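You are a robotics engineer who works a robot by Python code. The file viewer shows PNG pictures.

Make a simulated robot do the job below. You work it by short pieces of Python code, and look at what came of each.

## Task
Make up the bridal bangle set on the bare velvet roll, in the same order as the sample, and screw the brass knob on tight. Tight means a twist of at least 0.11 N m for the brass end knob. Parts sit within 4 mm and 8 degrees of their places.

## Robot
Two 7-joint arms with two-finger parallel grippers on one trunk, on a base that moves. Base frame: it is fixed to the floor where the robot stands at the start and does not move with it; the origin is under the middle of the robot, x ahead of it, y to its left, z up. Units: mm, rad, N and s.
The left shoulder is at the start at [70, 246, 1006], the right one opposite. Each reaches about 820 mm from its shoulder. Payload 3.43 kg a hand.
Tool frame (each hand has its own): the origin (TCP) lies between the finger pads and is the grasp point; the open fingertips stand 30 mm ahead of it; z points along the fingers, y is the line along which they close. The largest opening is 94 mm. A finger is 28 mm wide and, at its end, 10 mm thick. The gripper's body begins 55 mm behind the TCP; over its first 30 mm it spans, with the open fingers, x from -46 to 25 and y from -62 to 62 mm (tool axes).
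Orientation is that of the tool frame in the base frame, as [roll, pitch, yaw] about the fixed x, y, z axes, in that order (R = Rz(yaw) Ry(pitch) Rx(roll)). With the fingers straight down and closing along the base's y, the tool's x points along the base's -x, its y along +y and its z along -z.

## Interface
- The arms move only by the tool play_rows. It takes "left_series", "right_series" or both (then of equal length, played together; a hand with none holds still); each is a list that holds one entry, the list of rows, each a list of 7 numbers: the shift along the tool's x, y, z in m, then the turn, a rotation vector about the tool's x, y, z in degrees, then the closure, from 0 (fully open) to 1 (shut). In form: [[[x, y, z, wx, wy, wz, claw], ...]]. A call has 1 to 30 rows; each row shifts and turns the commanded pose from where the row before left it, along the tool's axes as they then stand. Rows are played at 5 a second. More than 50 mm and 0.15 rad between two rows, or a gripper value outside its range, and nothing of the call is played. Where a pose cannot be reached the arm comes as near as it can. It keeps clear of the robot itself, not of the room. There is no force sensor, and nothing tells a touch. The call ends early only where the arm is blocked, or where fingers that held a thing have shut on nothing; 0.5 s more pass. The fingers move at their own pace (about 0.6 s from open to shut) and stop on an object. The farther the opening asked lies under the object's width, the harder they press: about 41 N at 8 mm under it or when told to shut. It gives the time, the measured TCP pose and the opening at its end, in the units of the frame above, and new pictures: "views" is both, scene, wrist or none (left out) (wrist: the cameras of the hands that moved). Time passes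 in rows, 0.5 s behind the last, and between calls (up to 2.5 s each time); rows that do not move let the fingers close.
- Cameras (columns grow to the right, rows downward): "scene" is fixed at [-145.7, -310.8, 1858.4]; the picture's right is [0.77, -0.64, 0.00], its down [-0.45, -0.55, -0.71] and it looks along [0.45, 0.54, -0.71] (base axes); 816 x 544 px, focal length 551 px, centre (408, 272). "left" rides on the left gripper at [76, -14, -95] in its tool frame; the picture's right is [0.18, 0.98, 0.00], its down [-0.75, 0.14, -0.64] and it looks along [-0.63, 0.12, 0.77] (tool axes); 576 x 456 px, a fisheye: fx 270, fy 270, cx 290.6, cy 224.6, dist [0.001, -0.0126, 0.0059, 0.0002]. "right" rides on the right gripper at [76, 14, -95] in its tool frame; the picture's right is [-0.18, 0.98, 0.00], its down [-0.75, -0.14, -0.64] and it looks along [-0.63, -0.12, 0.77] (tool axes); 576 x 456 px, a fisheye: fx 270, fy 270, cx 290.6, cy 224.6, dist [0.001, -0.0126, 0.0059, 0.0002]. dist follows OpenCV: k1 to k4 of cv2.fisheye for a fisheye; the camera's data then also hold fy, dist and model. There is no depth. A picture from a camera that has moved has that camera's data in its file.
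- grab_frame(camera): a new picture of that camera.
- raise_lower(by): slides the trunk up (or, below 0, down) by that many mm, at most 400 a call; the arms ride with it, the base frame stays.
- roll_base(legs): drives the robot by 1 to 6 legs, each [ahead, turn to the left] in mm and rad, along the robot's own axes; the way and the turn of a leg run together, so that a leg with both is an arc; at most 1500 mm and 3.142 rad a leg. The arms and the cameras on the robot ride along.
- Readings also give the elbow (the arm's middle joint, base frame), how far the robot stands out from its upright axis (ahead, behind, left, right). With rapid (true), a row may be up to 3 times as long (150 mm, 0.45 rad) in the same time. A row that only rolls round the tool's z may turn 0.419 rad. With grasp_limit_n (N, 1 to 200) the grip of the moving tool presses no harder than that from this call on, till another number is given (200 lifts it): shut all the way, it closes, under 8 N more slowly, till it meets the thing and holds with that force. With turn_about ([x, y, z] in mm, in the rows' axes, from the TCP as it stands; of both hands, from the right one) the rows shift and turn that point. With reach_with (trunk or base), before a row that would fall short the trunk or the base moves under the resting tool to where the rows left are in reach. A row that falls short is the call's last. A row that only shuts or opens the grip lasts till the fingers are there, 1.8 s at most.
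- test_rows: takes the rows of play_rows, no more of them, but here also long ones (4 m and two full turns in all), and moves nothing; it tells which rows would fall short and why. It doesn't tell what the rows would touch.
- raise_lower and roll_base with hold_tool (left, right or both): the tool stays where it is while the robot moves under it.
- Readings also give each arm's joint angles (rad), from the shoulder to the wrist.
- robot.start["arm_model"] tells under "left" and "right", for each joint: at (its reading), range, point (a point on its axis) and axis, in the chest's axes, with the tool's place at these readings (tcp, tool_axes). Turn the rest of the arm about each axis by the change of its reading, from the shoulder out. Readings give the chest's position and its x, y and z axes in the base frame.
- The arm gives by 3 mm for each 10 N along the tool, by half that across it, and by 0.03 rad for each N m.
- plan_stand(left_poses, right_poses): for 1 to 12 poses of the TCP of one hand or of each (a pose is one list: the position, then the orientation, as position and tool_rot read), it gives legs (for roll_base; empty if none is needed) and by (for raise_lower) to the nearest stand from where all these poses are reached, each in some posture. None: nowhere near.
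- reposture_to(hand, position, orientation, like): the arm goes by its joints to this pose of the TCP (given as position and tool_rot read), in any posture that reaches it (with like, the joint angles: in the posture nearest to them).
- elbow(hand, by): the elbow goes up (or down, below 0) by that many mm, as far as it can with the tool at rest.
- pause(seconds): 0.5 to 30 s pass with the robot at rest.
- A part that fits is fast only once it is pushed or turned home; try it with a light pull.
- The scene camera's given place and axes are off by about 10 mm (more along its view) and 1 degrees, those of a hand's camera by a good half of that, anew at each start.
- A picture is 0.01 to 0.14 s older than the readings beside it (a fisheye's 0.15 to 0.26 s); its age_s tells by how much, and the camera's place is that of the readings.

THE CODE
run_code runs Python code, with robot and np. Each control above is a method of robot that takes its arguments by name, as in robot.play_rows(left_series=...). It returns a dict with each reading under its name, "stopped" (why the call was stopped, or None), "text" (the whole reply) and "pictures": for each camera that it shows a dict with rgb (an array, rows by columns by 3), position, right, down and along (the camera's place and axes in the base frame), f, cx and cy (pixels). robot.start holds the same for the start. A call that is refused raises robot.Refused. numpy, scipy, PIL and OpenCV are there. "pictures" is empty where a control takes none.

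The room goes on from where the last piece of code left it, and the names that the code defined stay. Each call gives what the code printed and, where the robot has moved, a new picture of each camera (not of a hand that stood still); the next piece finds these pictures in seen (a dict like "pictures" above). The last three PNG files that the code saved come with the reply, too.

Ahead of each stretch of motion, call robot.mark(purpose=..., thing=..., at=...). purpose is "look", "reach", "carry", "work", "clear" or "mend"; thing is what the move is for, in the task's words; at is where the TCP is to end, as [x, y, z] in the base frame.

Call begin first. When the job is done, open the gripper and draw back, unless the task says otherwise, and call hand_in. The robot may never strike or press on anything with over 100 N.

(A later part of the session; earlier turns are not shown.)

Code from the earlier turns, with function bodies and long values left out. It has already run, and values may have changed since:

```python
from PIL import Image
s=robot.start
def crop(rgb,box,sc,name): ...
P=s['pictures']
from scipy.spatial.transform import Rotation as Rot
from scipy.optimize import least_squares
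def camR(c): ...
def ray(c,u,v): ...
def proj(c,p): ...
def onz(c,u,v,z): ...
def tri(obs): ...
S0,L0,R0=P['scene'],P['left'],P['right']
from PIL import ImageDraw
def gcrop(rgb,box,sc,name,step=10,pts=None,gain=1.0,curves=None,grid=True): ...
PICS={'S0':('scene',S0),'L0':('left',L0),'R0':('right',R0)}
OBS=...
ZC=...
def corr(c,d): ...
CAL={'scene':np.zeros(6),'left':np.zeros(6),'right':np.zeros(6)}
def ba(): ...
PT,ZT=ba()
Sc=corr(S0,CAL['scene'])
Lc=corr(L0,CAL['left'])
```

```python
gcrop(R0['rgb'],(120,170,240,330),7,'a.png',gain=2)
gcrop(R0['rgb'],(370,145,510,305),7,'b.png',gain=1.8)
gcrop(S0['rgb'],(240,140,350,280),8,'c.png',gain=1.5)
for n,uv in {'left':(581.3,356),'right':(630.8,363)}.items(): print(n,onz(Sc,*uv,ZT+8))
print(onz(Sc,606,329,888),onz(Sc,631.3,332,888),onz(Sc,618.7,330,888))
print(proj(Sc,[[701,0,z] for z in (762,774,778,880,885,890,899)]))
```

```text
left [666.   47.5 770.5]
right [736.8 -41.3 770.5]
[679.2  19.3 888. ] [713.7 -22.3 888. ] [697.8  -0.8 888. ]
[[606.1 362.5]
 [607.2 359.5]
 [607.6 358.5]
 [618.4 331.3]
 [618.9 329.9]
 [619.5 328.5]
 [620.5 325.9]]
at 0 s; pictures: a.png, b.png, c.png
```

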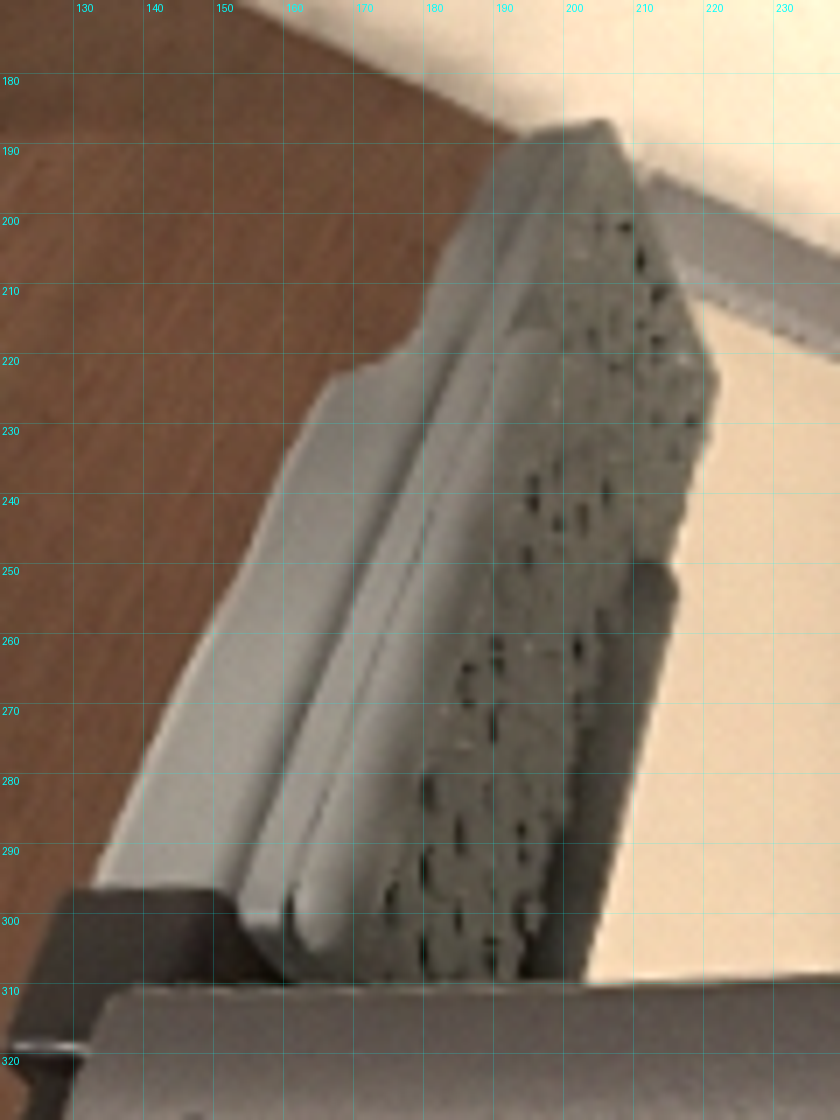

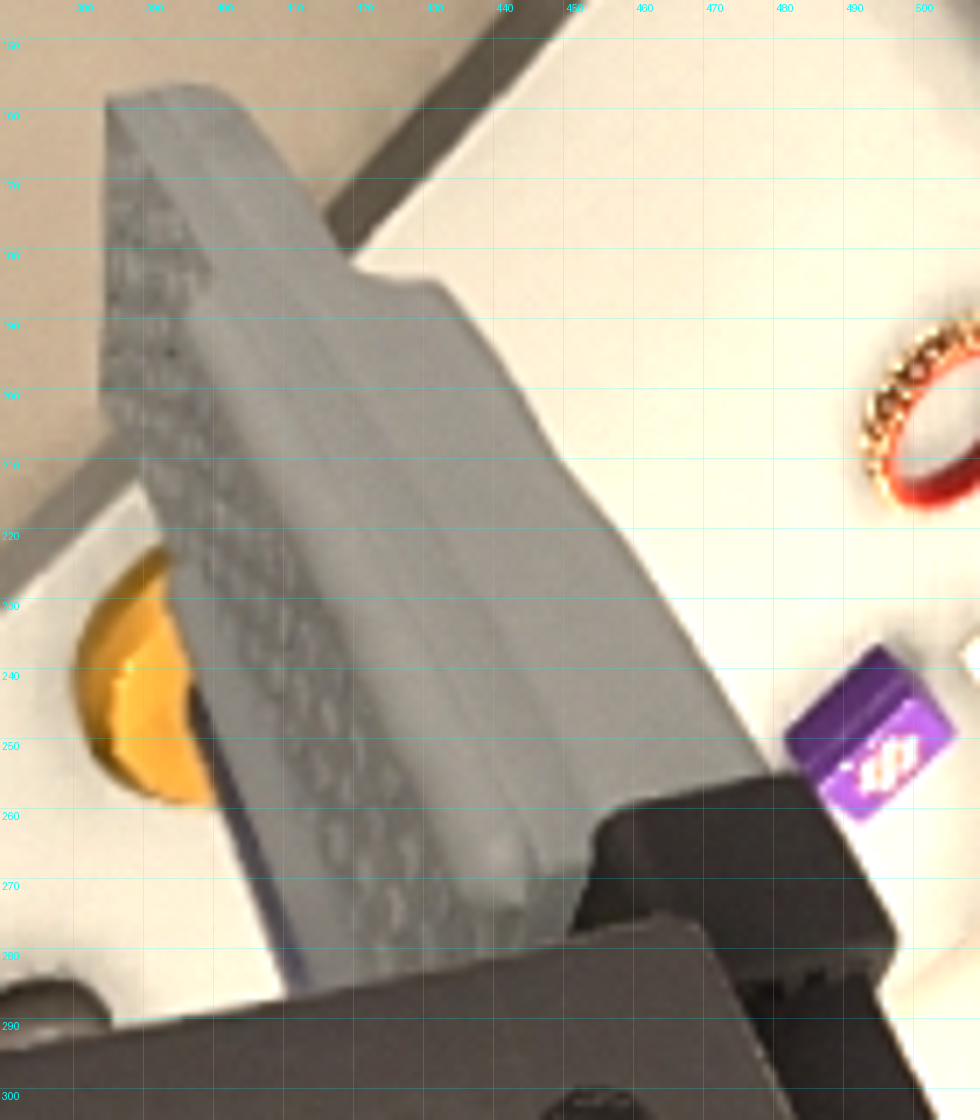

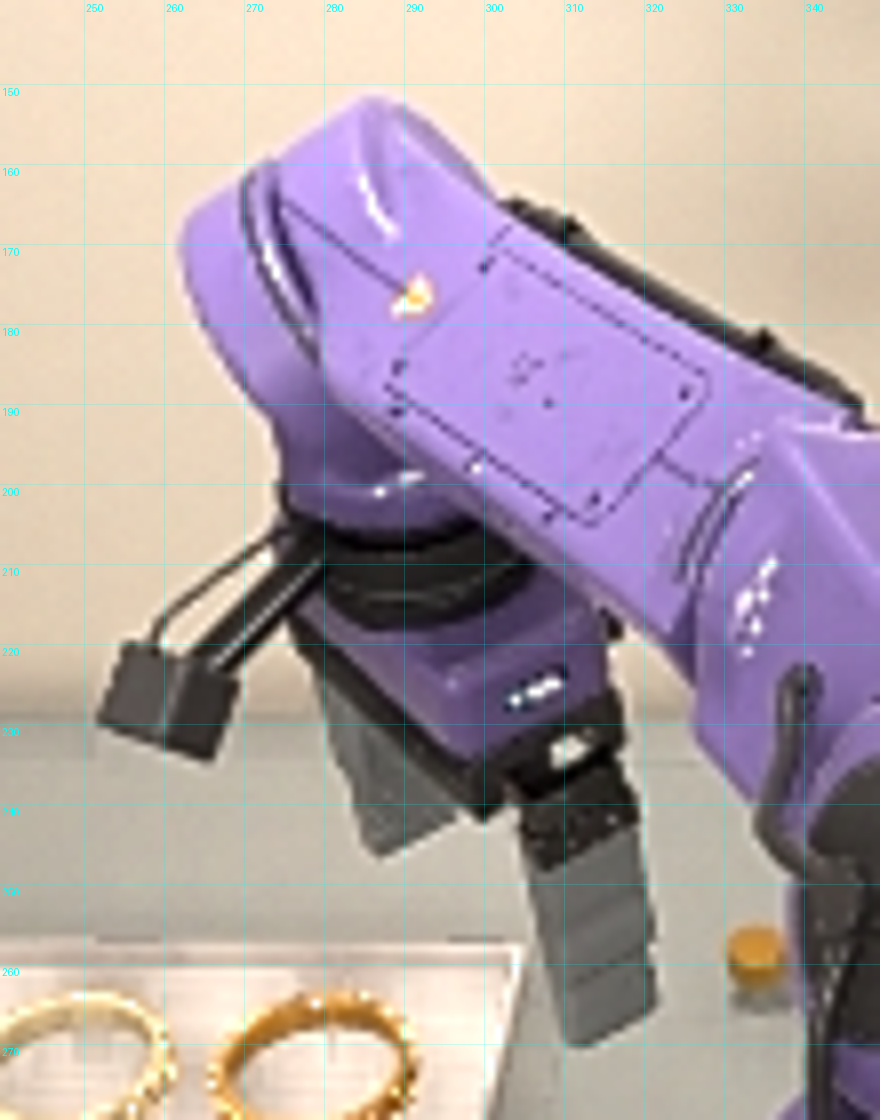

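```python
AM=s['arm_model']
def fk(h,q):
    m=AM[h]; R=np.eye(3); t=np.zeros(3); pts=[];axs=[]
    for i in range(7):
        a=np.array(m['axis'][i]);a/=np.linalg.norm(a);p=np.array(m['point'][i])
        pts.append(R@p+t);axs.append(R@a)
        Ri=Rot.from_rotvec(a*(q[i]-m['at'][i])).as_matrix()
        t=R@(p-Ri@p)+t;R=R@Ri
    return R@np.array(m['tcp'])+t,R@np.array(m['tool_axes']).T,np.array(pts),np.array(axs)
def Rtool(az,tilt=0):
    # tool x toward azimuth az (deg); fingers lean toward az by tilt
    a=np.radians(az);t=np.radians(tilt);e=np.array([np.cos(a),np.sin(a),0]);k=np.array([0,0,1.])
    z=e*np.sin(t)-k*np.cos(t);x=e*np.cos(t)+k*np.sin(t)
    return np.array([x,np.cross(z,x),z]).T
def rpy(R): return Rot.from_matrix(R).as_euler('xyz')
def Rof(e): return Rot.from_euler('xyz',e).as_matrix()
def ik(h,p,R,q0,chest,w=3):
    rg=np.array(AM[h]['range'])
    def f(q):
        a,B,_,_=fk(h,q)
        return np.r_[a+chest-p,300*Rot.from_matrix(B@R.T).as_rotvec(),w*(q-q0)]
    o=least_squares(f,np.clip(q0,rg[:,0]+.03,rg[:,1]-.03),bounds=(rg[:,0]+.02,rg[:,1]-.02))
    return o.x,np.linalg.norm(o.fun[:6])
# finger outline in the tool frame
Rr=Rof(s['right_tool_rot']);pr=np.array(s['right_position'])
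def toolhit(c,R,p,uv,y):
    o=R.T@(c['position']-p);d=R.T@ray(c,*uv);return o+d*(y-o[1])/d[1]
print('cam in tool',Rr.T@(R0['position']-pr))
for uv in [(206.5,186.7),(222.3,223),(214.7,250),(203,309)]: print(toolhit(R0,Rr,pr,uv,-47))
for uv in [(384.5,158),(383.5,201),(392.5,222),(399,183)]: print(toolhit(R0,Rr,pr,uv,47))
CORN=np.array([-14,0,30.])
B={'s1':(198,825),'r2':(77,817),'g2':(135,883),'r1':(204,703),'w1':(140,761),'gold':(263,769),'w2':(-40,688),'r3':(24,631),'g1':(146,638),'r4':(88,573),'s2':(19,756)}
np.set_printoptions(precision=2)
chest=np.array([120,0,1006.8])
q0=np.array(s['left_joint angles'])
for az in (95,110):
  for n,xy in B.items():
    t=47 if n in('s1','r2','g2','r1','w1') else 0
    R=Rtool(az,t);p=np.r_[xy,768]-R@(CORN if t else np.array([0,0,30]))
    q,e=ik('left',p,R,q0,chest);print(az,n,q,round(e,1),fk('left',q)[2][3]+chest)
for az in (-20,0,20,40,60):
  for t,z in ((47,780),(47,915),(0,830),(0,915)):
    R=Rtool(az,t);p=np.r_[702,0,z]-R@(CORN if t else np.array([0,0,30]))
    q,e=ik('left',p,R,q0,chest);print(az,t,z,q,round(e,1),fk('left',q)[2][3]+chest)
```

```text
cam in tool [ 76.5  14.  -96.2]
[  8.9 -47.   29.7]
[-18.5 -47.   30.1]
[-18.7 -47.    6.7]
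[-21.7 -47.  -30.3]
[17.8 47.  12.9]
[-7.6 47.  13.9]
[-8.1 47.  -2.5]
[16.9 47.  -7.8]
95 s1 [ 2.66  0.73 -1.42  1.8  -0.5   0.31 -2.4 ] 0.2 [ 284.21  461.85 1178.07]
95 r2 [ 2.95  0.84 -1.8   1.79 -0.92  0.49 -2.29] 0.2 [ 216.72  480.23 1177.79]
95 g2 [ 2.95  0.92 -1.64  1.52 -0.91  0.21 -2.14] 0.3 [ 217.11  494.81 1155.72]
95 r1 [ 2.47  0.45 -1.34  2.28 -0.46  0.61 -2.41] 0.2 [ 348.78  399.1  1196.83]
95 w1 [ 2.78  0.67 -1.59  2.06 -0.6   0.54 -2.53] 0.2 [ 263.99  449.39 1201.63]
95 gold [ 2.82  0.86 -1.35  1.33  0.49 -1.09 -2.73] 0.1 [ 249.03  483.65 1164.43]
95 w2 [ 2.95  0.96 -1.97  1.36  0.67 -1.24 -2.98] 114.6 [ 206.33  499.44 1149.35]
95 r3 [ 2.95  0.64 -1.78  1.86  0.35 -0.86 -2.98] 93.6 [ 225.38  442.88 1218.45]
95 g1 [ 2.95  0.55 -1.6   1.94  0.41 -0.8  -2.98] 33.9 [ 233.75  423.69 1233.33]
95 r4 [ 2.95  0.44 -1.67  2.18  0.27 -0.68 -2.98] 68.7 [ 235.32  395.52 1252.53]
95 s2 [ 2.95  1.26 -2.17  0.85  1.2  -1.63 -2.98] 64.8 [ 186.29  529.26 1074.42]
110 s1 [ 2.39  0.68 -1.3   1.75 -0.19  0.1  -2.2 ] 0.2 [ 336.92  449.8  1153.97]
110 r2 [ 2.78  0.82 -1.65  1.78 -0.45  0.27 -2.34] 0.2 [ 249.46  478.09 1172.36]
110 g2 [ 2.65  0.91 -1.48  1.48 -0.26  0.02 -2.31] 0.2 [ 264.53  493.2  1141.5 ]
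110 r1 [ 2.3   0.36 -1.24  2.23 -0.21  0.34 -2.14] 0.2 [ 390.36  375.22 1173.84]
110 w1 [ 2.49  0.62 -1.43  2.03 -0.34  0.35 -2.27] 0.2 [ 325.8   438.44 1177.99]
110 gold [ 2.73  0.84 -1.35  1.33  0.61 -1.11 -2.53] 0.1 [ 264.78  481.33 1161.19]
110 w2 [ 2.95  1.04 -2.13  1.31  0.98 -1.34 -2.98] 72.8 [ 198.6   508.63 1132.39]
110 r3 [ 2.95  0.68 -1.88  1.82  0.59 -0.94 -2.98] 60.9 [ 221.04  450.3  1212.01]
110 g1 [ 2.95  0.56 -1.67  1.97  0.59 -0.79 -2.98] 4.3 [ 231.36  424.58 1233.08]
110 r4 [ 2.95  0.46 -1.76  2.16  0.48 -0.73 -2.98] 41.8 [ 232.21  399.7  1250.5 ]
110 s2 [ 2.95  1.08 -2.06  1.17  1.02 -1.34 -2.98] 24.3 [ 198.09  514.28 1119.86]
-20 47 780 [ 2.53 -0.38  0.29  1.84  2.84 -0.23  0.57] 21.8 [ 366.2   130.78 1207.62]
-20 47 915 [ 2.87 -0.38  0.34  1.86  1.06 -0.15  2.41] 1.4 [ 286.91  129.44 1255.19]
-20 0 830 [ 2.45 -0.38  0.1   1.43  0.77 -1.02  2.98] 85.9 [ 382.33  135.71 1195.2 ]
-20 0 915 [ 2.61 -0.38  0.08  1.44  0.85 -1.18  2.98] 101.3 [ 350.48  136.33 1223.32]
0 47 780 [ 2.47 -0.38  0.47  1.77 -1.68 -0.53 -0.75] 0.3 [ 374.66  126.09 1196.97]
0 47 915 [ 2.84 -0.38  0.47  1.77 -0.77 -0.41 -1.66] 0.2 [ 293.65  126.11 1250.84]
0 0 830 [ 2.27 -0.38  0.24  1.05  0.44 -1.37 -2.33] 0.1 [ 412.08  132.01 1156.19]
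0 0 915 [ 2.37 -0.38  0.22  0.95  0.6  -1.62 -2.26] 0.1 [ 396.42  132.59 1177.58]
20 47 780 [ 2.35 -0.38  0.57  1.59 -1.22 -0.94 -0.76] 0.2 [ 394.31  123.76 1173.98]
20 47 915 [ 2.71 -0.38  0.57  1.59 -0.75 -0.9  -1.21] 0.1 [ 322.35  123.77 1235.28]
20 0 830 [ 2.27 -0.38  0.24  1.05  0.44 -1.37 -1.98] 0.1 [ 412.06  132.02 1156.23]
20 0 915 [ 2.37 -0.38  0.22  0.95  0.6  -1.62 -1.91] 0.1 [ 396.39  132.59 1177.62]
40 47 780 [ 2.16 -0.38  0.65  1.33 -0.96 -1.4  -0.58] 0.2 [ 420.47  121.91 1133.7 ]
40 47 915 [ 2.5  -0.38  0.65  1.33 -0.63 -1.42 -0.85] 0.1 [ 365.68  121.91 1202.72]
40 0 830 [ 2.27 -0.38  0.24  1.05  0.44 -1.37 -1.63] 0.1 [ 412.04  132.02 1156.26]
40 0 915 [ 2.37 -0.38  0.22  0.95  0.6  -1.62 -1.56] 0.1 [ 396.36  132.59 1177.66]
60 47 780 [ 1.9  -0.38  0.79  0.97 -0.81 -1.9  -0.3 ] 0.4 [ 443.65  119.09 1071.29]
60 47 915 [ 2.2  -0.38  0.79  0.97 -0.53 -2.   -0.44] 0.4 [ 412.53  119.08 1144.61]
60 0 830 [ 2.27 -0.38  0.24  1.05  0.44 -1.37 -1.28] 0.1 [ 412.01  132.02 1156.3 ]
60 0 915 [ 2.37 -0.38  0.22  0.95  0.6  -1.62 -1.21] 0.1 [ 396.32  132.59 1177.7 ]
at 0 s; pictures: none, as the robot has not moved
```

```python
from scipy.ndimage import map_coordinates
def circ(c,r,n=90,a0=0,a1=360,R=None):
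    a=np.radians(np.linspace(a0,a1,n));q=np.stack([r*np.cos(a),r*np.sin(a),0*a],1)
    if R is not None:q=q@R.T
    return np.array(c,float)+q
def samp(rgb,uv): return np.stack([map_coordinates(rgb[...,k].astype(float),[uv[:,1],uv[:,0]],order=1) for k in range(3)],1)
cs=onz(Sc,741.7,223.6,889);print('sample top',cs)
cv=[proj(Sc,circ([cs[0],cs[1],z],r)) for z,r in((889,33),(778,50),(764,57))]
gcrop(S0['rgb'],(695,190,775,280),10,'a.png',curves=cv,gain=1.4,grid=False)
un=np.array([samp(S0['rgb'],proj(Sc,circ([cs[0],cs[1],z],34,60,135,205))) for z in np.arange(895,770,-.5)])
un=np.concatenate([un,np.repeat(un.mean(1,keepdims=True),40,1)],1)
Image.fromarray(np.clip(un*1.8,0,255).astype(np.uint8)).resize((500,1000),Image.BICUBIC).save('b.png')
for n,uv,z in [('housing TLF',(775,305),985),('housing TLB',(759.5,278.7),985),('case BL',(709,305),790),('card TL',(372,169),1000),('card TR',(534,168.5),1000)]: print(n,onz(Sc,*uv,z))
def rel_rows(p0,R0_,poses,claws):
    rows=[]
    for (p,R),c in zip(poses,claws):
        rows.append([*map(float,R0_.T@(np.array(p,float)-p0)/1000),*map(float,np.degrees(Rot.from_matrix(R0_.T@R).as_rotvec())),float(c)]);p0,R0_=np.array(p,float),R
    return rows
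def tip(xyz,az,t):
    R=Rtool(az,t);return np.array(xyz,float)-R@(CORN if t else np.array([0,0,30.])),R
D=np.array([130,0,0])
pl,Rl=np.array(s['left_position']),Rof(s['left_tool_rot'])
Lp=[tip(np.array(x)-D,a,t) for x,a,t in [((19,756,850),178,47),((19,756,768),178,47),((19,756,880),178,47),((400,540,930),105,47),((702,0,915),35,47),((702,0,780),35,47),((702,0,915),35,47),((400,540,930),105,47),((88,573,850),178,47),((88,573,768),178,47)]]
Rp=[(np.array([720,-195,880])-D,Rtool(95,80))]*len(Lp)
r=robot.test_rows(left_series=[rel_rows(pl,Rl,Lp,[0]*len(Lp))],right_series=[rel_rows(pr,Rr,Rp,[0]*len(Lp))])
print(r)
```

```text
sample top [1245.5    -2.05  889.  ]
housing TLF [ 909.21 -202.5   985.  ]
housing TLB [ 959.55 -146.11  985.  ]
case BL [1021.47  -71.92  790.  ]
card TL [ 574.91  724.11 1000.  ]
card TR [ 898.45  435.4  1000.  ]
{'stopped': None, 'text': "left hand would fall short: row 5, 6, 7, 8 (row 5: the arm would meet the robot's body; short by 586.0 mm and 1.187 rad; another posture of the arm reaches the last pose; with reach_with the robot looks for a place from which the rows are in reach)", 'left hand would fall short': "row 5, 6, 7, 8 (row 5: the arm would meet the robot's body; short by 586.0 mm and 1.187 rad; another posture of the arm reaches the last pose; with reach_with the robot looks for a place from which the rows are in reach)", 'pictures': {}}
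at 0 s; pictures: scene, a.png, b.png
```

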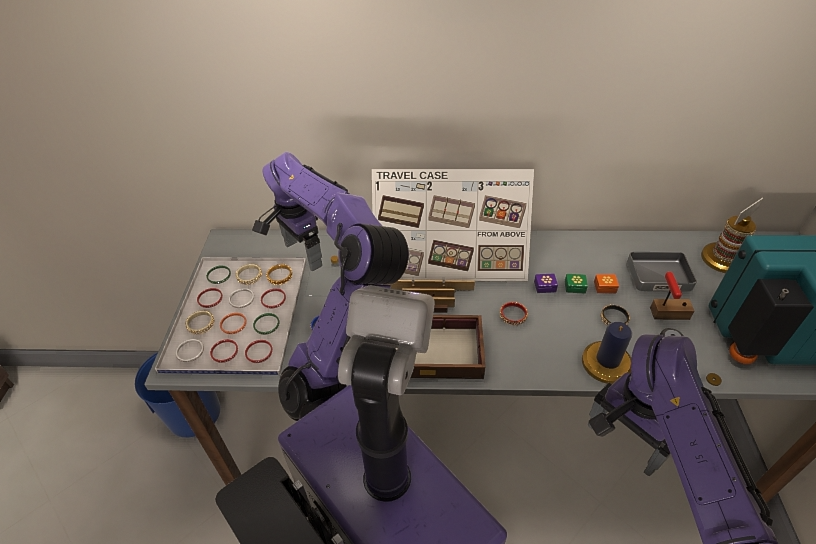

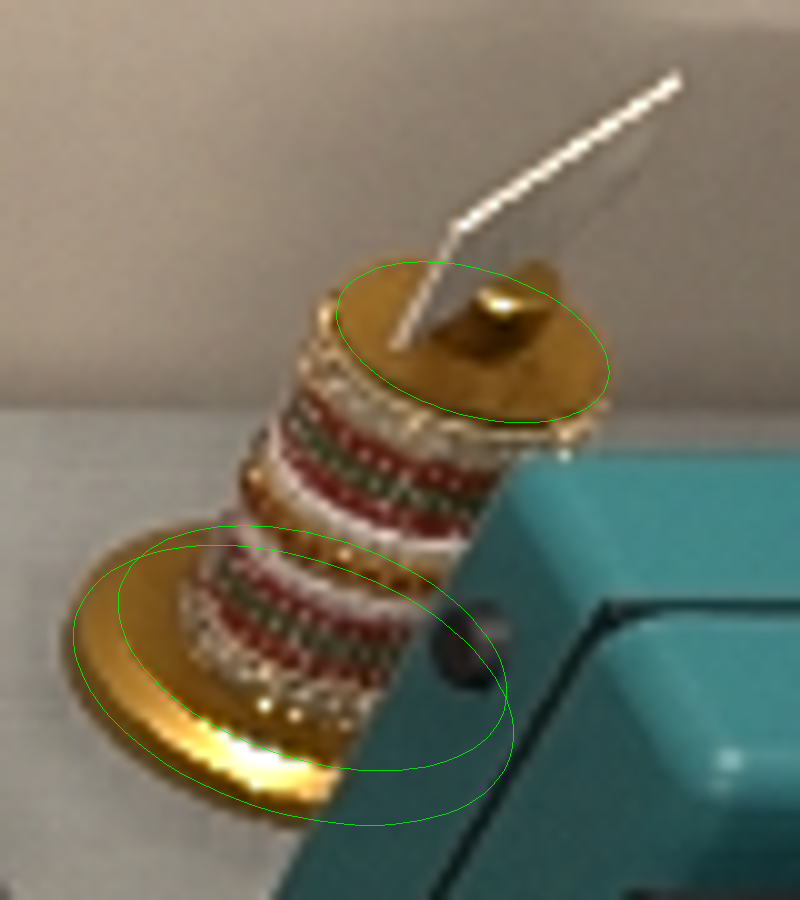

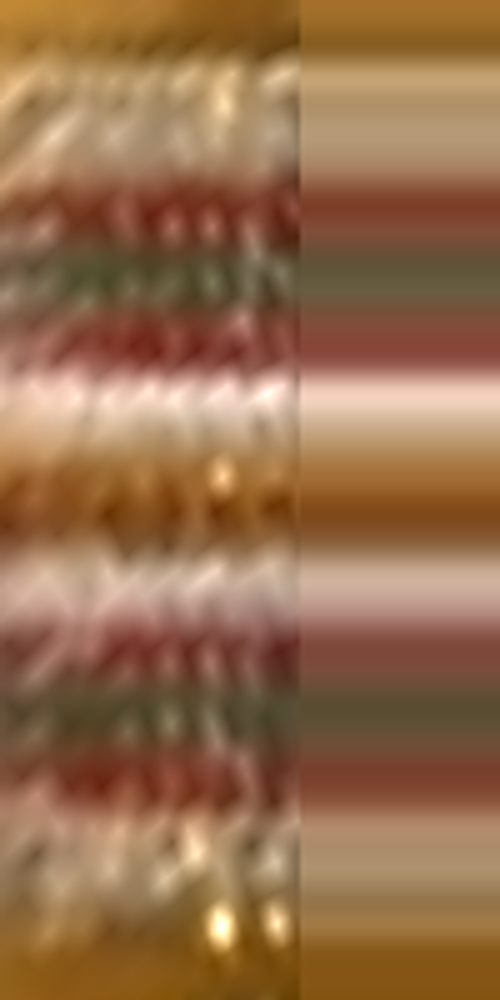

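```python
def wpose(W,az,t):
    R=Rtool(az,t);return np.array(W,float)+190*R[:,2],R
def simik(h,q,poses,chest,n=12):
    rg=np.array(AM[h]['range']);out=[]
    for p,R in poses:
        a,A,_,_=fk(h,q);a=a+chest;rv=Rot.from_matrix(A.T@R).as_rotvec()
        for k in range(1,n+1):
            pk=a+(p-a)*k/n;Rk=A@Rot.from_rotvec(rv*k/n).as_matrix()
            for it in range(4):
                x,X,pts,axs=fk(h,q)
                J=np.vstack([np.cross(axs,x-pts).T,300*axs.T]);e=np.r_[pk-chest-x,300*Rot.from_matrix(Rk@X.T).as_rotvec()]
                q=np.clip(q+J.T@np.linalg.solve(J@J.T+25*np.eye(6),e),rg[:,0],rg[:,1])
        out.append((q.copy(),np.linalg.norm(e),fk(h,q)[2][3]+chest))
    return out
Z=np.zeros(3)
for rad in (400,450):
  for azr in (35,50):
    arc=[wpose([200+rad*np.cos(np.radians(a)),246+rad*np.sin(np.radians(a)),1075],a+80,47) for a in (65,35,5)]
    cyc=lambda xy:[tip((*xy,850),178,47),tip((*xy,768),178,47),tip((*xy,860),178,47)]+arc+[tip((702,0,915),azr,47),tip((702,0,780),azr,47),tip((702,0,915),azr,47)]+arc[::-1]
    Lp=[(p-D,R) for p,R in cyc((19,756))+cyc((24,631))]
    Rp=[(np.array([720,-195,880])-D,Rtool(95,80))]*len(Lp)
    try:
        Lp=Lp[:15];Rp=Rp[:15]
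        r=robot.test_rows(left_series=[rel_rows(pl,Rl,Lp,[0]*len(Lp))],right_series=[rel_rows(pr,Rr,Rp,[0]*len(Lp))]);print(rad,azr,r['text'])
    except robot.Refused as e: print(e)
for o in simik('left',q0,Lp,np.array([1,0,1006.8])): print(o[0],round(o[1],1),o[2])
print(simik('right',np.array(s['right_joint angles']),Rp[:1],np.array([1,0,1006.8]),40))
```

```text
400 35 every row is in reach
400 50 every row is in reach
450 35 every row is in reach
450 50 every row is in reach
[ 2.18  0.83 -1.63  1.46  0.51 -0.99 -1.53] 0.0 [ 212.72  479.51 1107.64]
[ 2.04  0.93 -1.41  1.43  0.45 -0.87 -1.43] 0.0 [ 206.59  495.77 1070.11]
[ 2.19  0.82 -1.65  1.46  0.52 -1.01 -1.54] 0.0 [ 212.93  477.59 1111.7 ]
[ 2.17  0.2  -1.43  1.71  0.44 -0.9  -1.7 ] 0.0 [ 302.57  331.94 1160.76]
[ 2.16 -0.24 -1.15  1.72  0.47 -0.91 -1.73] 0.0 [ 316.35  202.28 1156.98]
[ 2.51 -0.4  -0.5   1.72  0.01 -0.91 -1.4 ] 24.6 [ 252.83  146.19 1210.85]
[ 2.48 -0.4   0.6   1.22 -0.45 -1.58 -0.74] 34.6 [ 250.23  117.87 1196.8 ]
[ 2.11 -0.4   0.65  1.22 -0.81 -1.57 -0.46] 13.1 [ 305.48  116.68 1120.43]
[ 2.35 -0.32  0.79  1.22 -0.64 -1.76 -0.58] 0.0 [ 276.46  134.19 1179.79]
[ 2.63  0.43  0.23  1.72 -0.9  -1.63 -0.55] 0.0 [ 227.    361.39 1223.82]
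[ 2.94  0.68 -0.31  1.72 -0.93 -1.69 -0.51] 0.0 [ 141.33  436.25 1215.74]
[ 2.97  0.46 -1.07  1.71 -0.7  -1.27 -0.79] 3.1 [ 127.78  399.27 1247.8 ]
[ 2.97  0.46 -1.65  2.03 -0.67 -0.95 -0.71] 2.4 [ 111.55  400.32 1250.39]
[ 2.87  0.69 -1.58  2.   -0.78 -0.78 -0.56] 0.0 [ 124.97  452.6  1204.82]
[ 2.97  0.43 -1.65  2.03 -0.64 -0.96 -0.74] 1.4 [ 112.07  394.06 1254.16]
[(array([ 1.71,  0.79,  1.02,  1.12,  2.85,  1.62, -2.38]), np.float64(3.342033044200003e-07), array([ 292.92, -433.91, 1021.67]))]
at 0 s; pictures: scene
```

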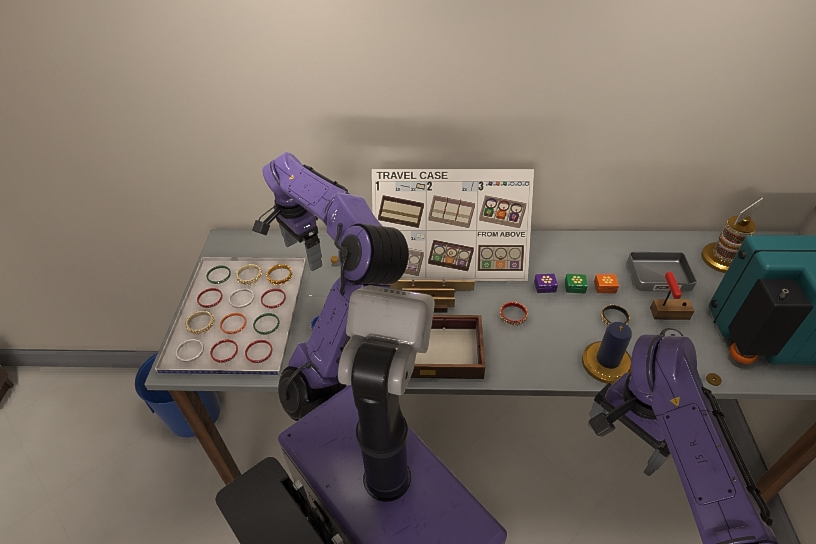

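```python
robot.mark(purpose='reach',thing='stand from which the bangle tray and the velvet roll are in reach',at=[382,565,1025])
r=robot.roll_base(legs=[[130,0]])
print(r['text'])
ST=r
def grab(name,cam):
    g=robot.grab_frame(camera=cam);c=g['pictures'][cam];PICS[name]=(cam,c);return c
L1=grab('L1','left');R1=grab('R1','right')
print(L1['position'],R1['position'])
```

```text
time: 1.7
left_position: [386.1, 564.6, 1024.6]
left_tool_rot: [3.141, -0.001, 3.14]
left_opening: 93.8
left_joint angles: [2.618, -0.148, -1.421, 1.861, 1.044, -1.642, -1.025]
left_elbow: [351.7, 233.4, 1254.9]
right_position: [517.2, -180.5, 1056.4]
right_tool_rot: [-3.141, -0.002, -3.14]
right_opening: 93.9
right_joint angles: [2.763, 0.798, 0.96, 1.957, 1.723, 2.004, -2.876]
right_elbow: [296.9, -436.9, 1203.1]
trunk travel left (down, up): [-586.0, 254.0]
robot x, y, heading: [130.0, -4.0, -0.005]
stands out: [439.0, 272.0, 627.0, 513.0]
chest position: [133.8, 2.0, 1006.9]
chest axes: [[1.0, 0.0008, -0.0012], [-0.0008, 1.0, -0.0001], [0.0012, 0.0001, 1.0]]
[ 310.3  549.  1118.8] [ 441.3 -169.  1150.9]
at 2 s; pictures: scene, right, left
```

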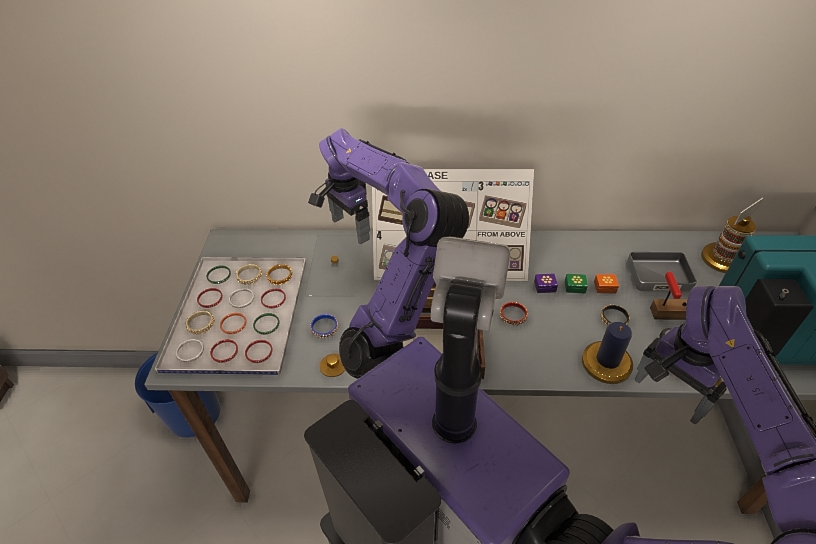

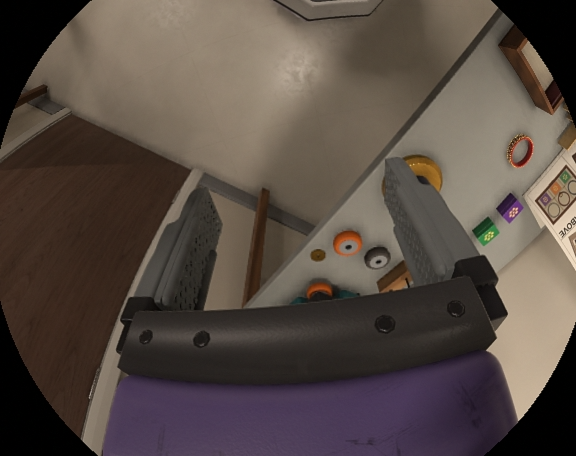

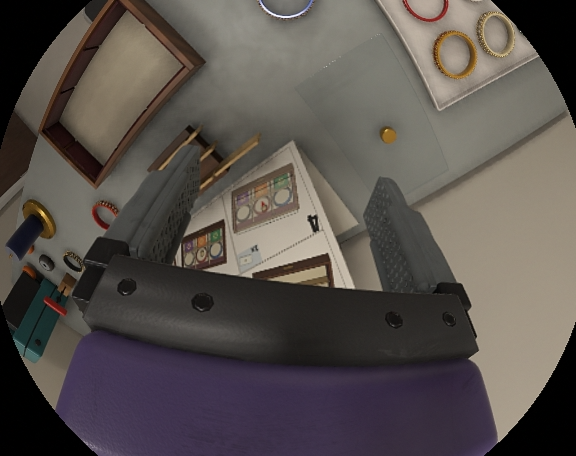

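```python
from scipy.interpolate import PchipInterpolator
POSE={}  # picture name -> tool pose
def tp(r,h): return np.array(r[h+'_position'],float),Rof(r[h+'_tool_rot'])
POSE['L0']=tp(s,'left');POSE['R0']=tp(s,'right');POSE['L1']=tp(ST,'left');POSE['R1']=tp(ST,'right')
S1=seen['scene'];PICS['S1']=('scene',S1)
CLAW={'left':0.,'right':0.};NP={'left':2,'right':2,'scene':2};LOG=[];OPEN={}
def dense(start,wps,blend=40):
    P_=[start]+list(wps);ps=[];qs=[]
    for (a,A),(b,B_) in zip(P_[:-1],P_[1:]):
        rv=Rot.from_matrix(A.T@B_).as_rotvec();n=max(2,int(max(np.linalg.norm(b-a),333*np.linalg.norm(rv))*2))
        t=np.arange(n)/n;ps.append(a+np.outer(t,b-a));qs.append((Rot.from_matrix(A)*Rot.from_rotvec(np.outer(t,rv))).as_quat())
    ps=np.vstack(ps+[P_[-1][0]]);qs=np.vstack(qs+[Rot.from_matrix(P_[-1][1]).as_quat()])
    for i in range(1,len(qs)):
        if qs[i]@qs[i-1]<0: qs[i]*=-1
    X=np.hstack([ps,qs])
    if len(wps)>1 and blend>0:
        k=int(blend*2);Xp=np.vstack([np.repeat(X[:1],2*k,0),X,np.repeat(X[-1:],2*k,0)])
        X=np.stack([np.convolve(Xp[:,j],np.ones(2*k+1)/(2*k+1),'valid') for j in range(7)],1)
    return X
def plan(start,wps,v=44,blend=40,n=None,ramp=2.0):
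    X=dense(start,wps,blend);Rs=Rot.from_quat(X[:,3:])
    d=np.maximum(np.linalg.norm(np.diff(X[:,:3],axis=0),axis=1),333*(Rs[:-1].inv()*Rs[1:]).magnitude())+1e-9
    S_=np.r_[0,np.cumsum(d)]
    def prof(n):
        i=np.arange(n)+.5;w=np.minimum(1,np.minimum(i,n-i)/ramp);return w/w.sum()
    if n is None:
        n=1
        while prof(n).max()*S_[-1]>v:n+=1
    t=np.cumsum(prof(n))*S_[-1];Y=np.stack([np.interp(t,S_,X[:,j]) for j in range(7)],1)
    return [(y[:3],Rot.from_quat(y[3:]).as_matrix()) for y in Y]
def snap(*cams):
    o=[]
    for h in cams:
        nm={'left':'L','right':'R','scene':'S'}[h]+str(NP[h]);NP[h]+=1;grab(nm,h)
        if h!='scene':POSE[nm]=tp(ST,h);OPEN[nm]=ST[h+'_opening']
        o.append(nm)
    print('pics',o);return o
def play(paths,claw=None,test=False,quiet=False,**kw):
    global ST
    args={};N=max(len(p) for p in paths.values())
    for h,ps in paths.items():
        ps=ps+[ps[-1]]*(N-len(ps));c=(claw or {}).get(h,CLAW[h]);cl=list(c) if np.ndim(c) else [c]*N
        args[h+'_series']=[rel_rows(*tp(ST,h),ps,cl)]
        if not test:CLAW[h]=cl[-1]
    if test:
        t=robot.test_rows(**args)['text'];print(N,'rows:',t);return t.startswith('every')
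    r=robot.play_rows(**args,**kw);ST={**ST,**r};LOG.append(ST)
    if r['stopped']:print('STOPPED',r['stopped']);print(r['text'])
    if not quiet:
      for h,ps in paths.items():
        p,R=tp(ST,h)
        print(h,N,'rows t',r['time'],'p',p,'err',p-ps[-1][0],'rot err deg',np.degrees(Rot.from_matrix(R@ps[-1][1].T).as_rotvec()),'open',ST[h+'_opening'],'q',ST[h+'_joint angles'],'trunk',ST['trunk travel left (down, up)'][1])
    return r
def cl(mm): return float(np.clip(1-mm/94,0,1))
pR=plan(tp(ST,'right'),[(np.array([720,-195,880.]),Rtool(95,78))])
pL=plan(tp(ST,'left'),[tip((120,720,930),178,35),tip((19,756,860),178,47)],n=len(pR))
if play({'left':pL,'right':pR},test=True):
    robot.mark(purpose='reach',thing='first stone bangle',at=pL[-1][0].tolist())
    r=play({'left':pL,'right':pR});print(r['text']);snap('left','right','scene')
```

```text
17 rows: every row is in reach
left 17 rows t 5.6 p [ 29.4 753.7 889.9] err [-1.99 -1.87 -0.8 ] rot err deg [-0.22 -0.01 -0.03] open 93.8 q [2.246, 0.815, -1.662, 1.468, 0.457, -0.993, -1.52] trunk 254.0
right 17 rows t 5.6 p [ 717.2 -195.9  881.5] err [-2.8 -0.9  1.5] rot err deg [-0.08  0.01 -0.2 ] open 93.9 q [1.58, 0.859, 1.29, 1.168, 2.637, 1.573, -2.244] trunk 254.0
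time: 5.6
left_position: [29.4, 753.7, 889.9]
left_tool_rot: [-3.136, -0.82, 3.102]
left_opening: 93.8
left_joint angles: [2.246, 0.815, -1.662, 1.468, 0.457, -0.993, -1.52]
left_elbow: [340.0, 476.2, 1121.4]
right_position: [717.2, -195.9, 881.5]
right_tool_rot: [-3.14, -1.36, 1.653]
right_opening: 93.9
right_joint angles: [1.58, 0.859, 1.29, 1.168, 2.637, 1.573, -2.244]
right_elbow: [414.9, -449.1, 1001.5]
left joints allow a turn about the tool's z of: [1.92, -4.887]
right joints allow a turn about the tool's z of: [5.236, -0.873]
trunk travel left (down, up): [-586.0, 254.0]
robot x, y, heading: [129.9, -4.0, -0.005]
stands out: [661.0, 272.0, 816.0, 517.0]
chest position: [134.0, 1.0, 1006.9]
chest axes: [[1.0, 0.0008, -0.0001], [-0.0008, 1.0, -0.0002], [0.0001, 0.0002, 1.0]]
pics ['L2', 'R2', 'S2']
at 6 s; pictures: scene, right, left
```

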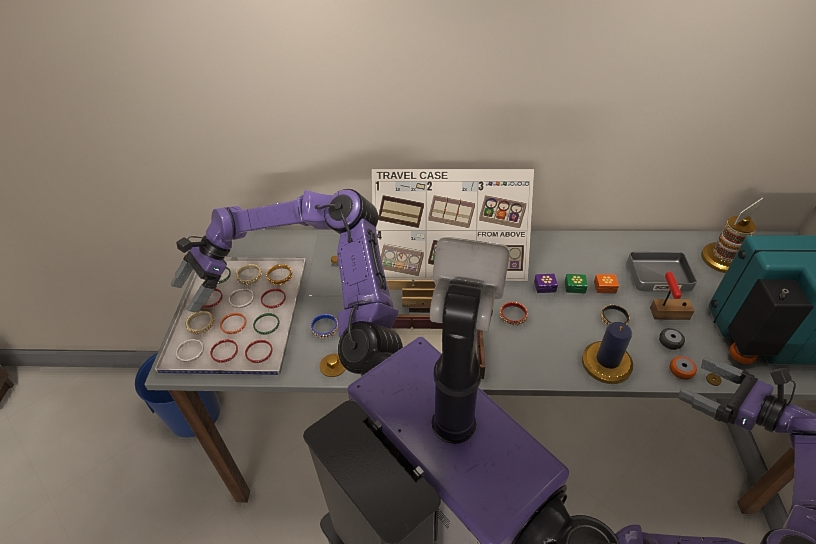

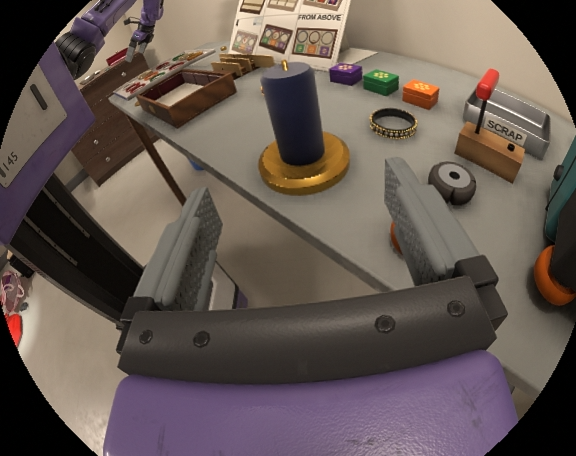

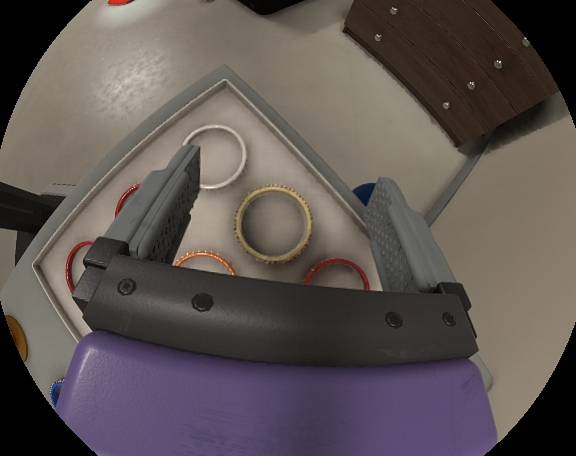

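```python
L2=PICS['L2'][1];R2=PICS['R2'][1];S2=PICS['S2'][1]
for nm in ('L0','L1','L2','R0','R1','R2'):
    p,R=POSE[nm];c=PICS[nm][1];print(nm,R.T@(c['position']-p),(R.T@camR(c)).T.round(4).tolist())
def fkpose(r,h):
    a,A,_,_=fk(h,r[h+'_joint angles']);C=np.array(r['chest axes']).T
    return a,A
for r_ in (s,ST):
    for h in ('left','right'):
        a,A=fkpose(r_,h);p,R=tp(r_,h);print(h,p-a,np.degrees(Rot.from_matrix(R@A.T).as_rotvec()))
gcrop(L2['rgb'],(160,55,420,300),5,'a.png',gain=1.4)
gcrop(L1['rgb'],(240,0,560,200),4.5,'b.png',gain=1.3)
gcrop(S1['rgb'],(140,220,380,400),6,'c.png',gain=1.2)
```

```text
L0 [ 76.28 -14.76 -96.31] [[0.1858, 0.9826, -0.0006], [-0.754, 0.1423, -0.6412], [-0.63, 0.1195, 0.7674]]
L1 [ 75.87 -15.66 -94.13] [[0.187, 0.9823, 0.0002], [-0.7536, 0.1436, -0.6415], [-0.6302, 0.1199, 0.7671]]
L2 [ 77.79 -14.17 -95.83] [[0.1852, 0.9827, 0.0006], [-0.7537, 0.1425, -0.6416], [-0.6307, 0.1183, 0.767]]
R0 [ 76.48  13.96 -96.21] [[-0.1854, 0.9827, -0.0006], [-0.7528, -0.1424, -0.6427], [-0.6316, -0.1187, 0.7661]]
R1 [ 76.07  11.56 -94.35] [[-0.1846, 0.9828, -0.0007], [-0.753, -0.1419, -0.6425], [-0.6315, -0.1181, 0.7662]]
R2 [ 74.55  15.71 -95.61] [[-0.1844, 0.9828, -0.0008], [-0.7542, -0.142, -0.6411], [-0.6303, -0.1177, 0.7674]]
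left [   0.14    0.11 1005.62] [-0.05  0.02 -0.08]
right [   1.17   -0.62 1005.42] [-0.05 -0.05  0.11]
left [ 132.73    0.25 1005.27] [-0.07  0.04  0.01]
right [ 132.47   -0.05 1006.06] [-0.17  0.07 -0.01]
at 6 s; pictures: a.png, b.png, c.png
```

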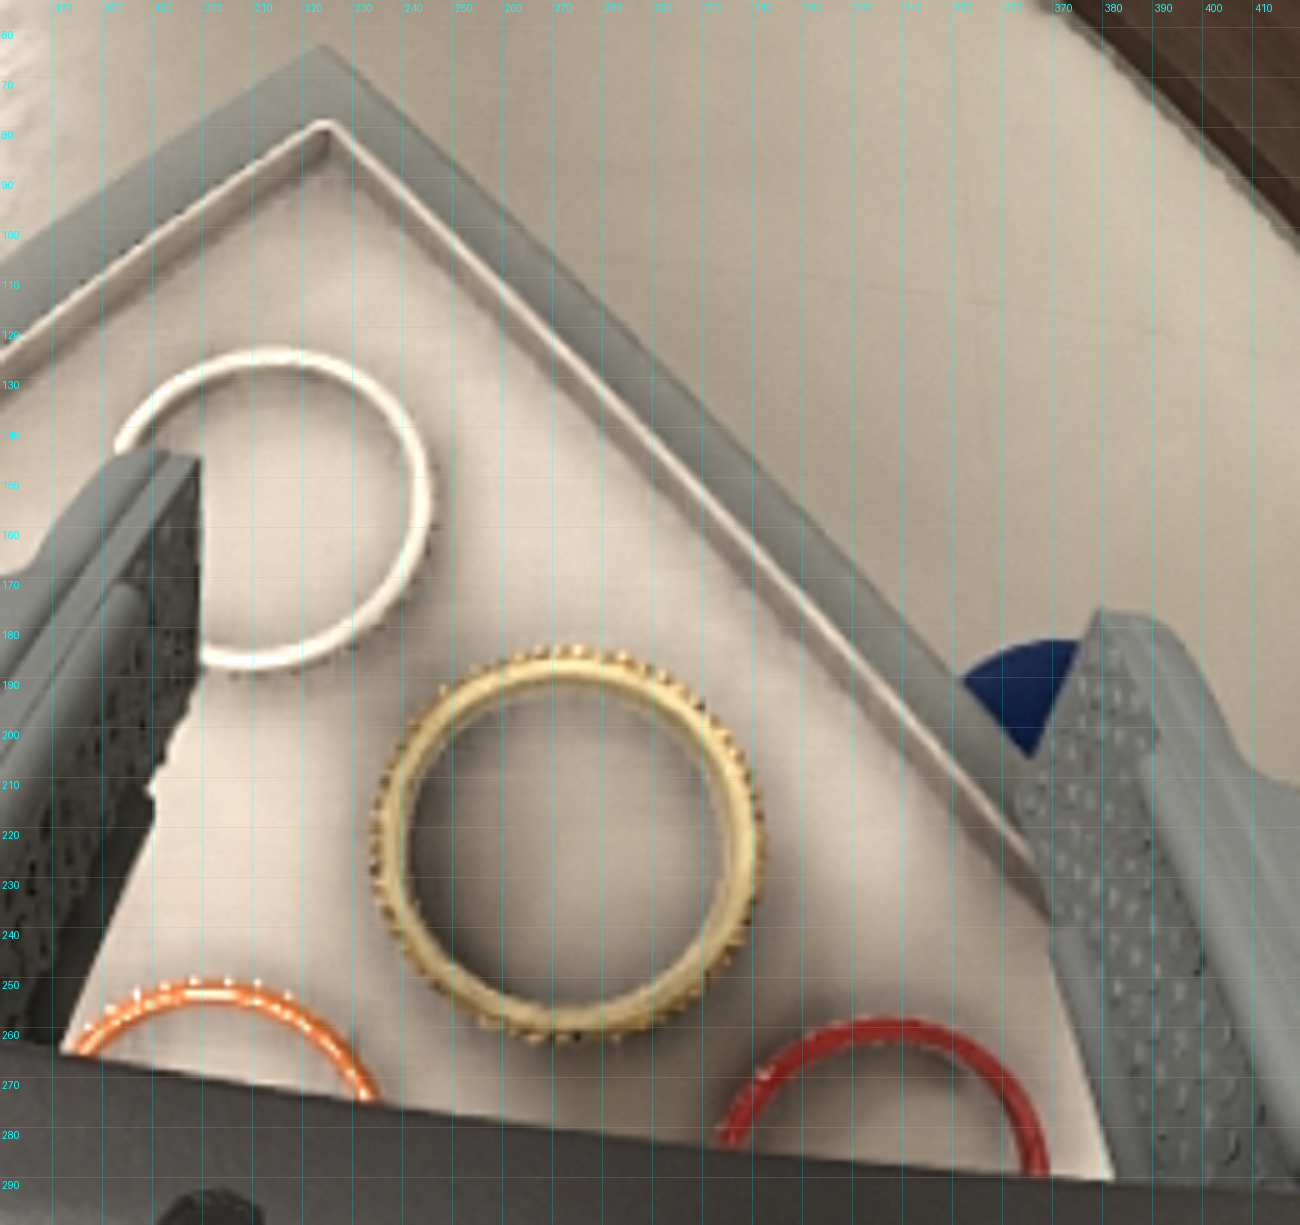

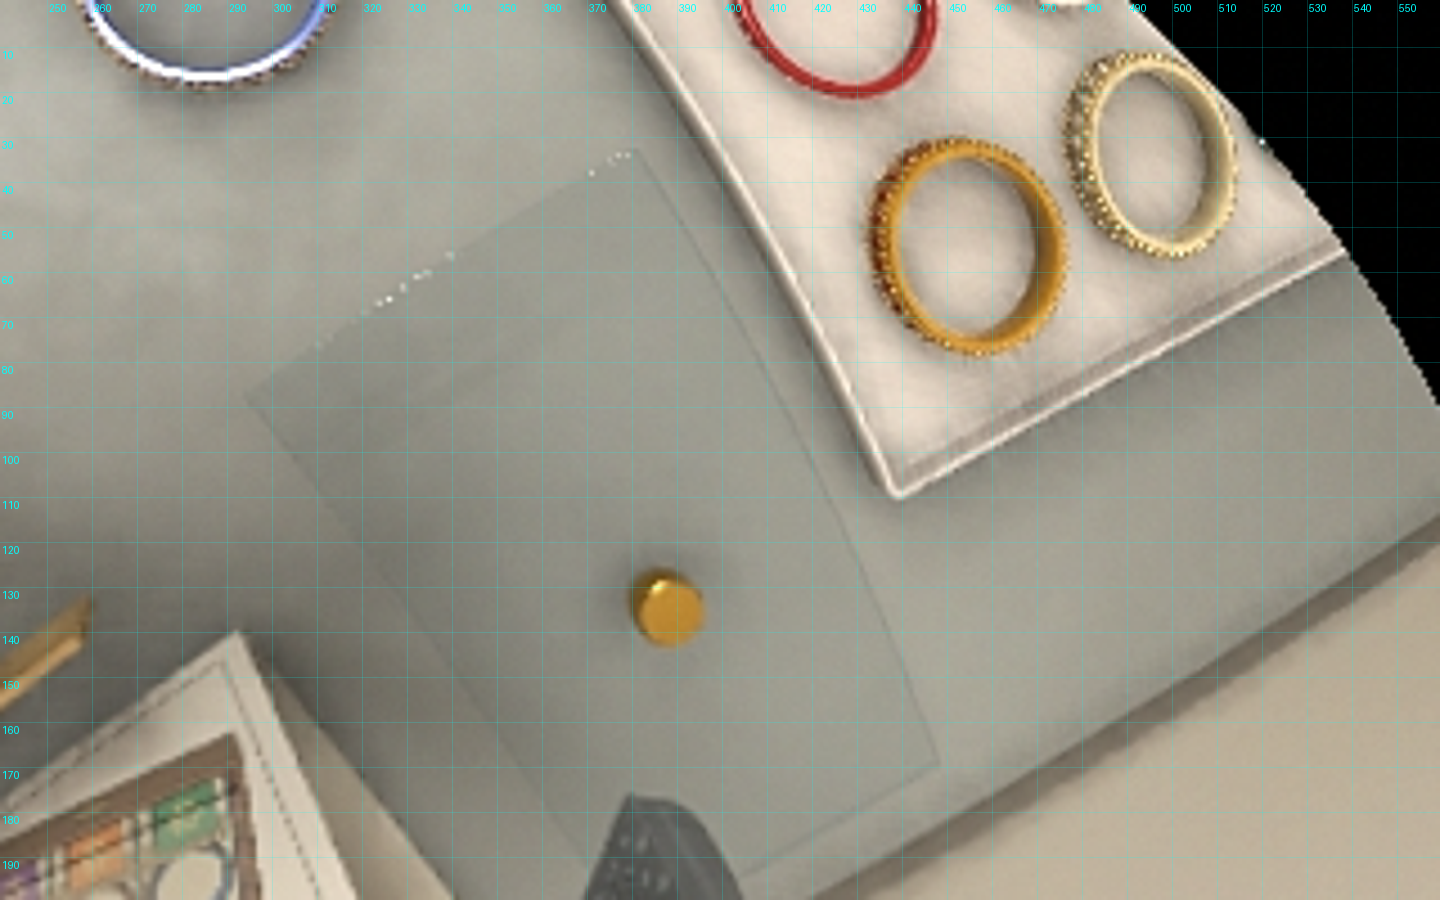

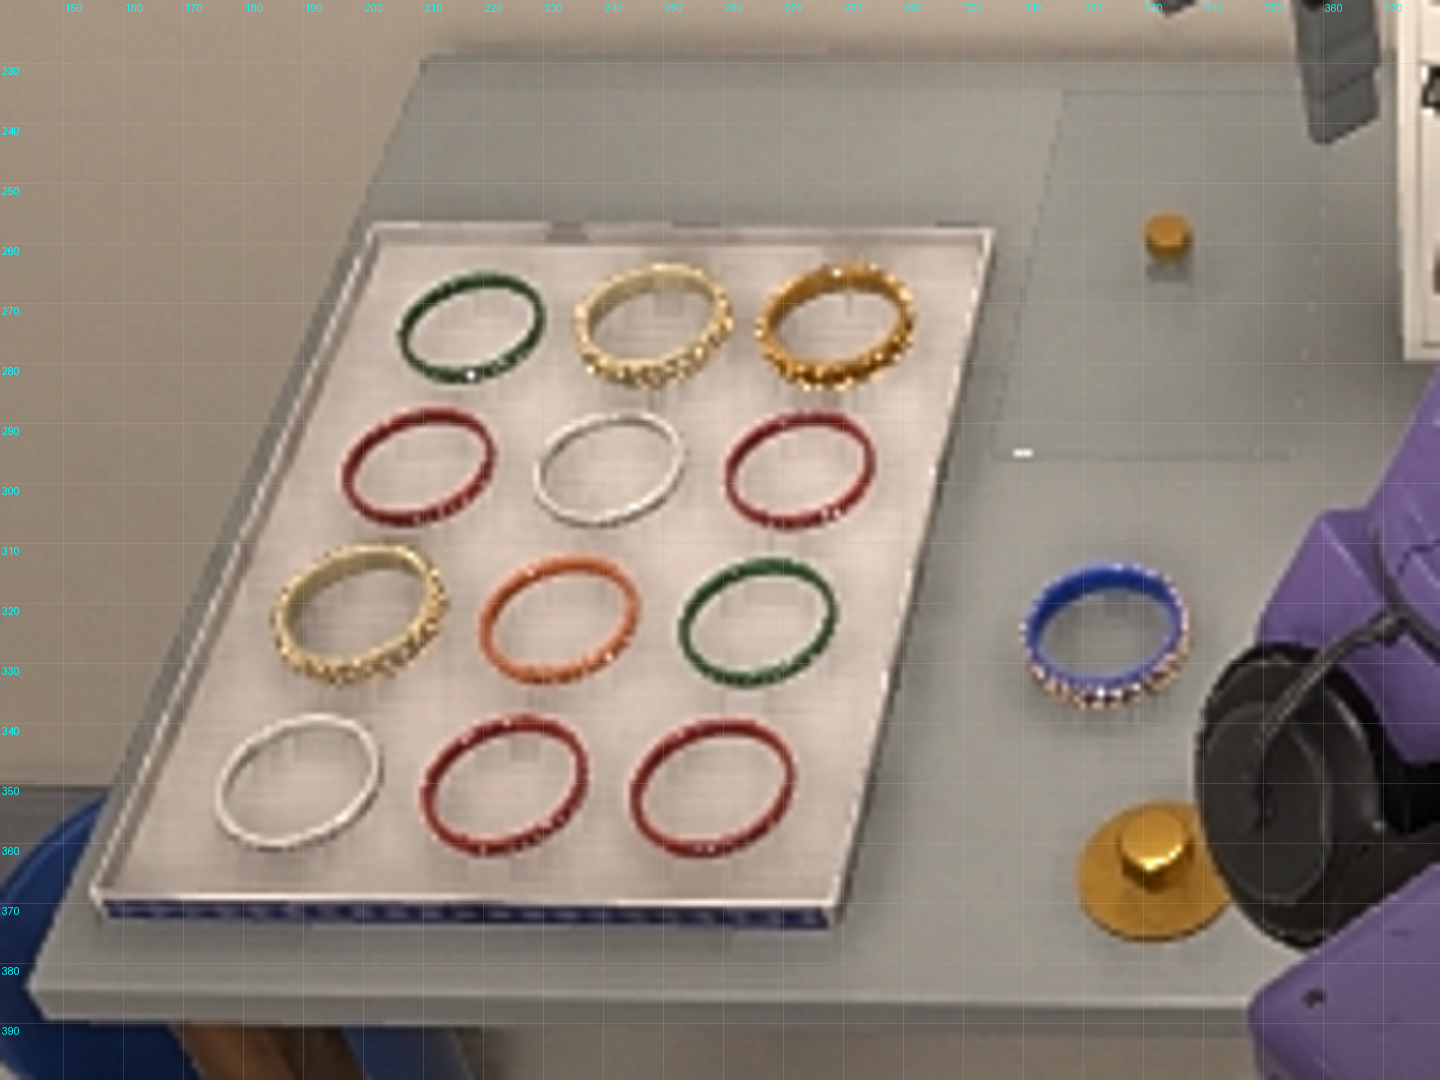

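```python
gcrop(R2['rgb'],(100,0,370,200),5.3,'a.png',gain=1.3)
gcrop(R1['rgb'],(300,20,576,310),4.2,'b.png',gain=1.3)
gcrop(L1['rgb'],(0,0,260,320),4,'c.png',gain=1.4)
```

```text
at 6 s; pictures: a.png, b.png, c.png
```

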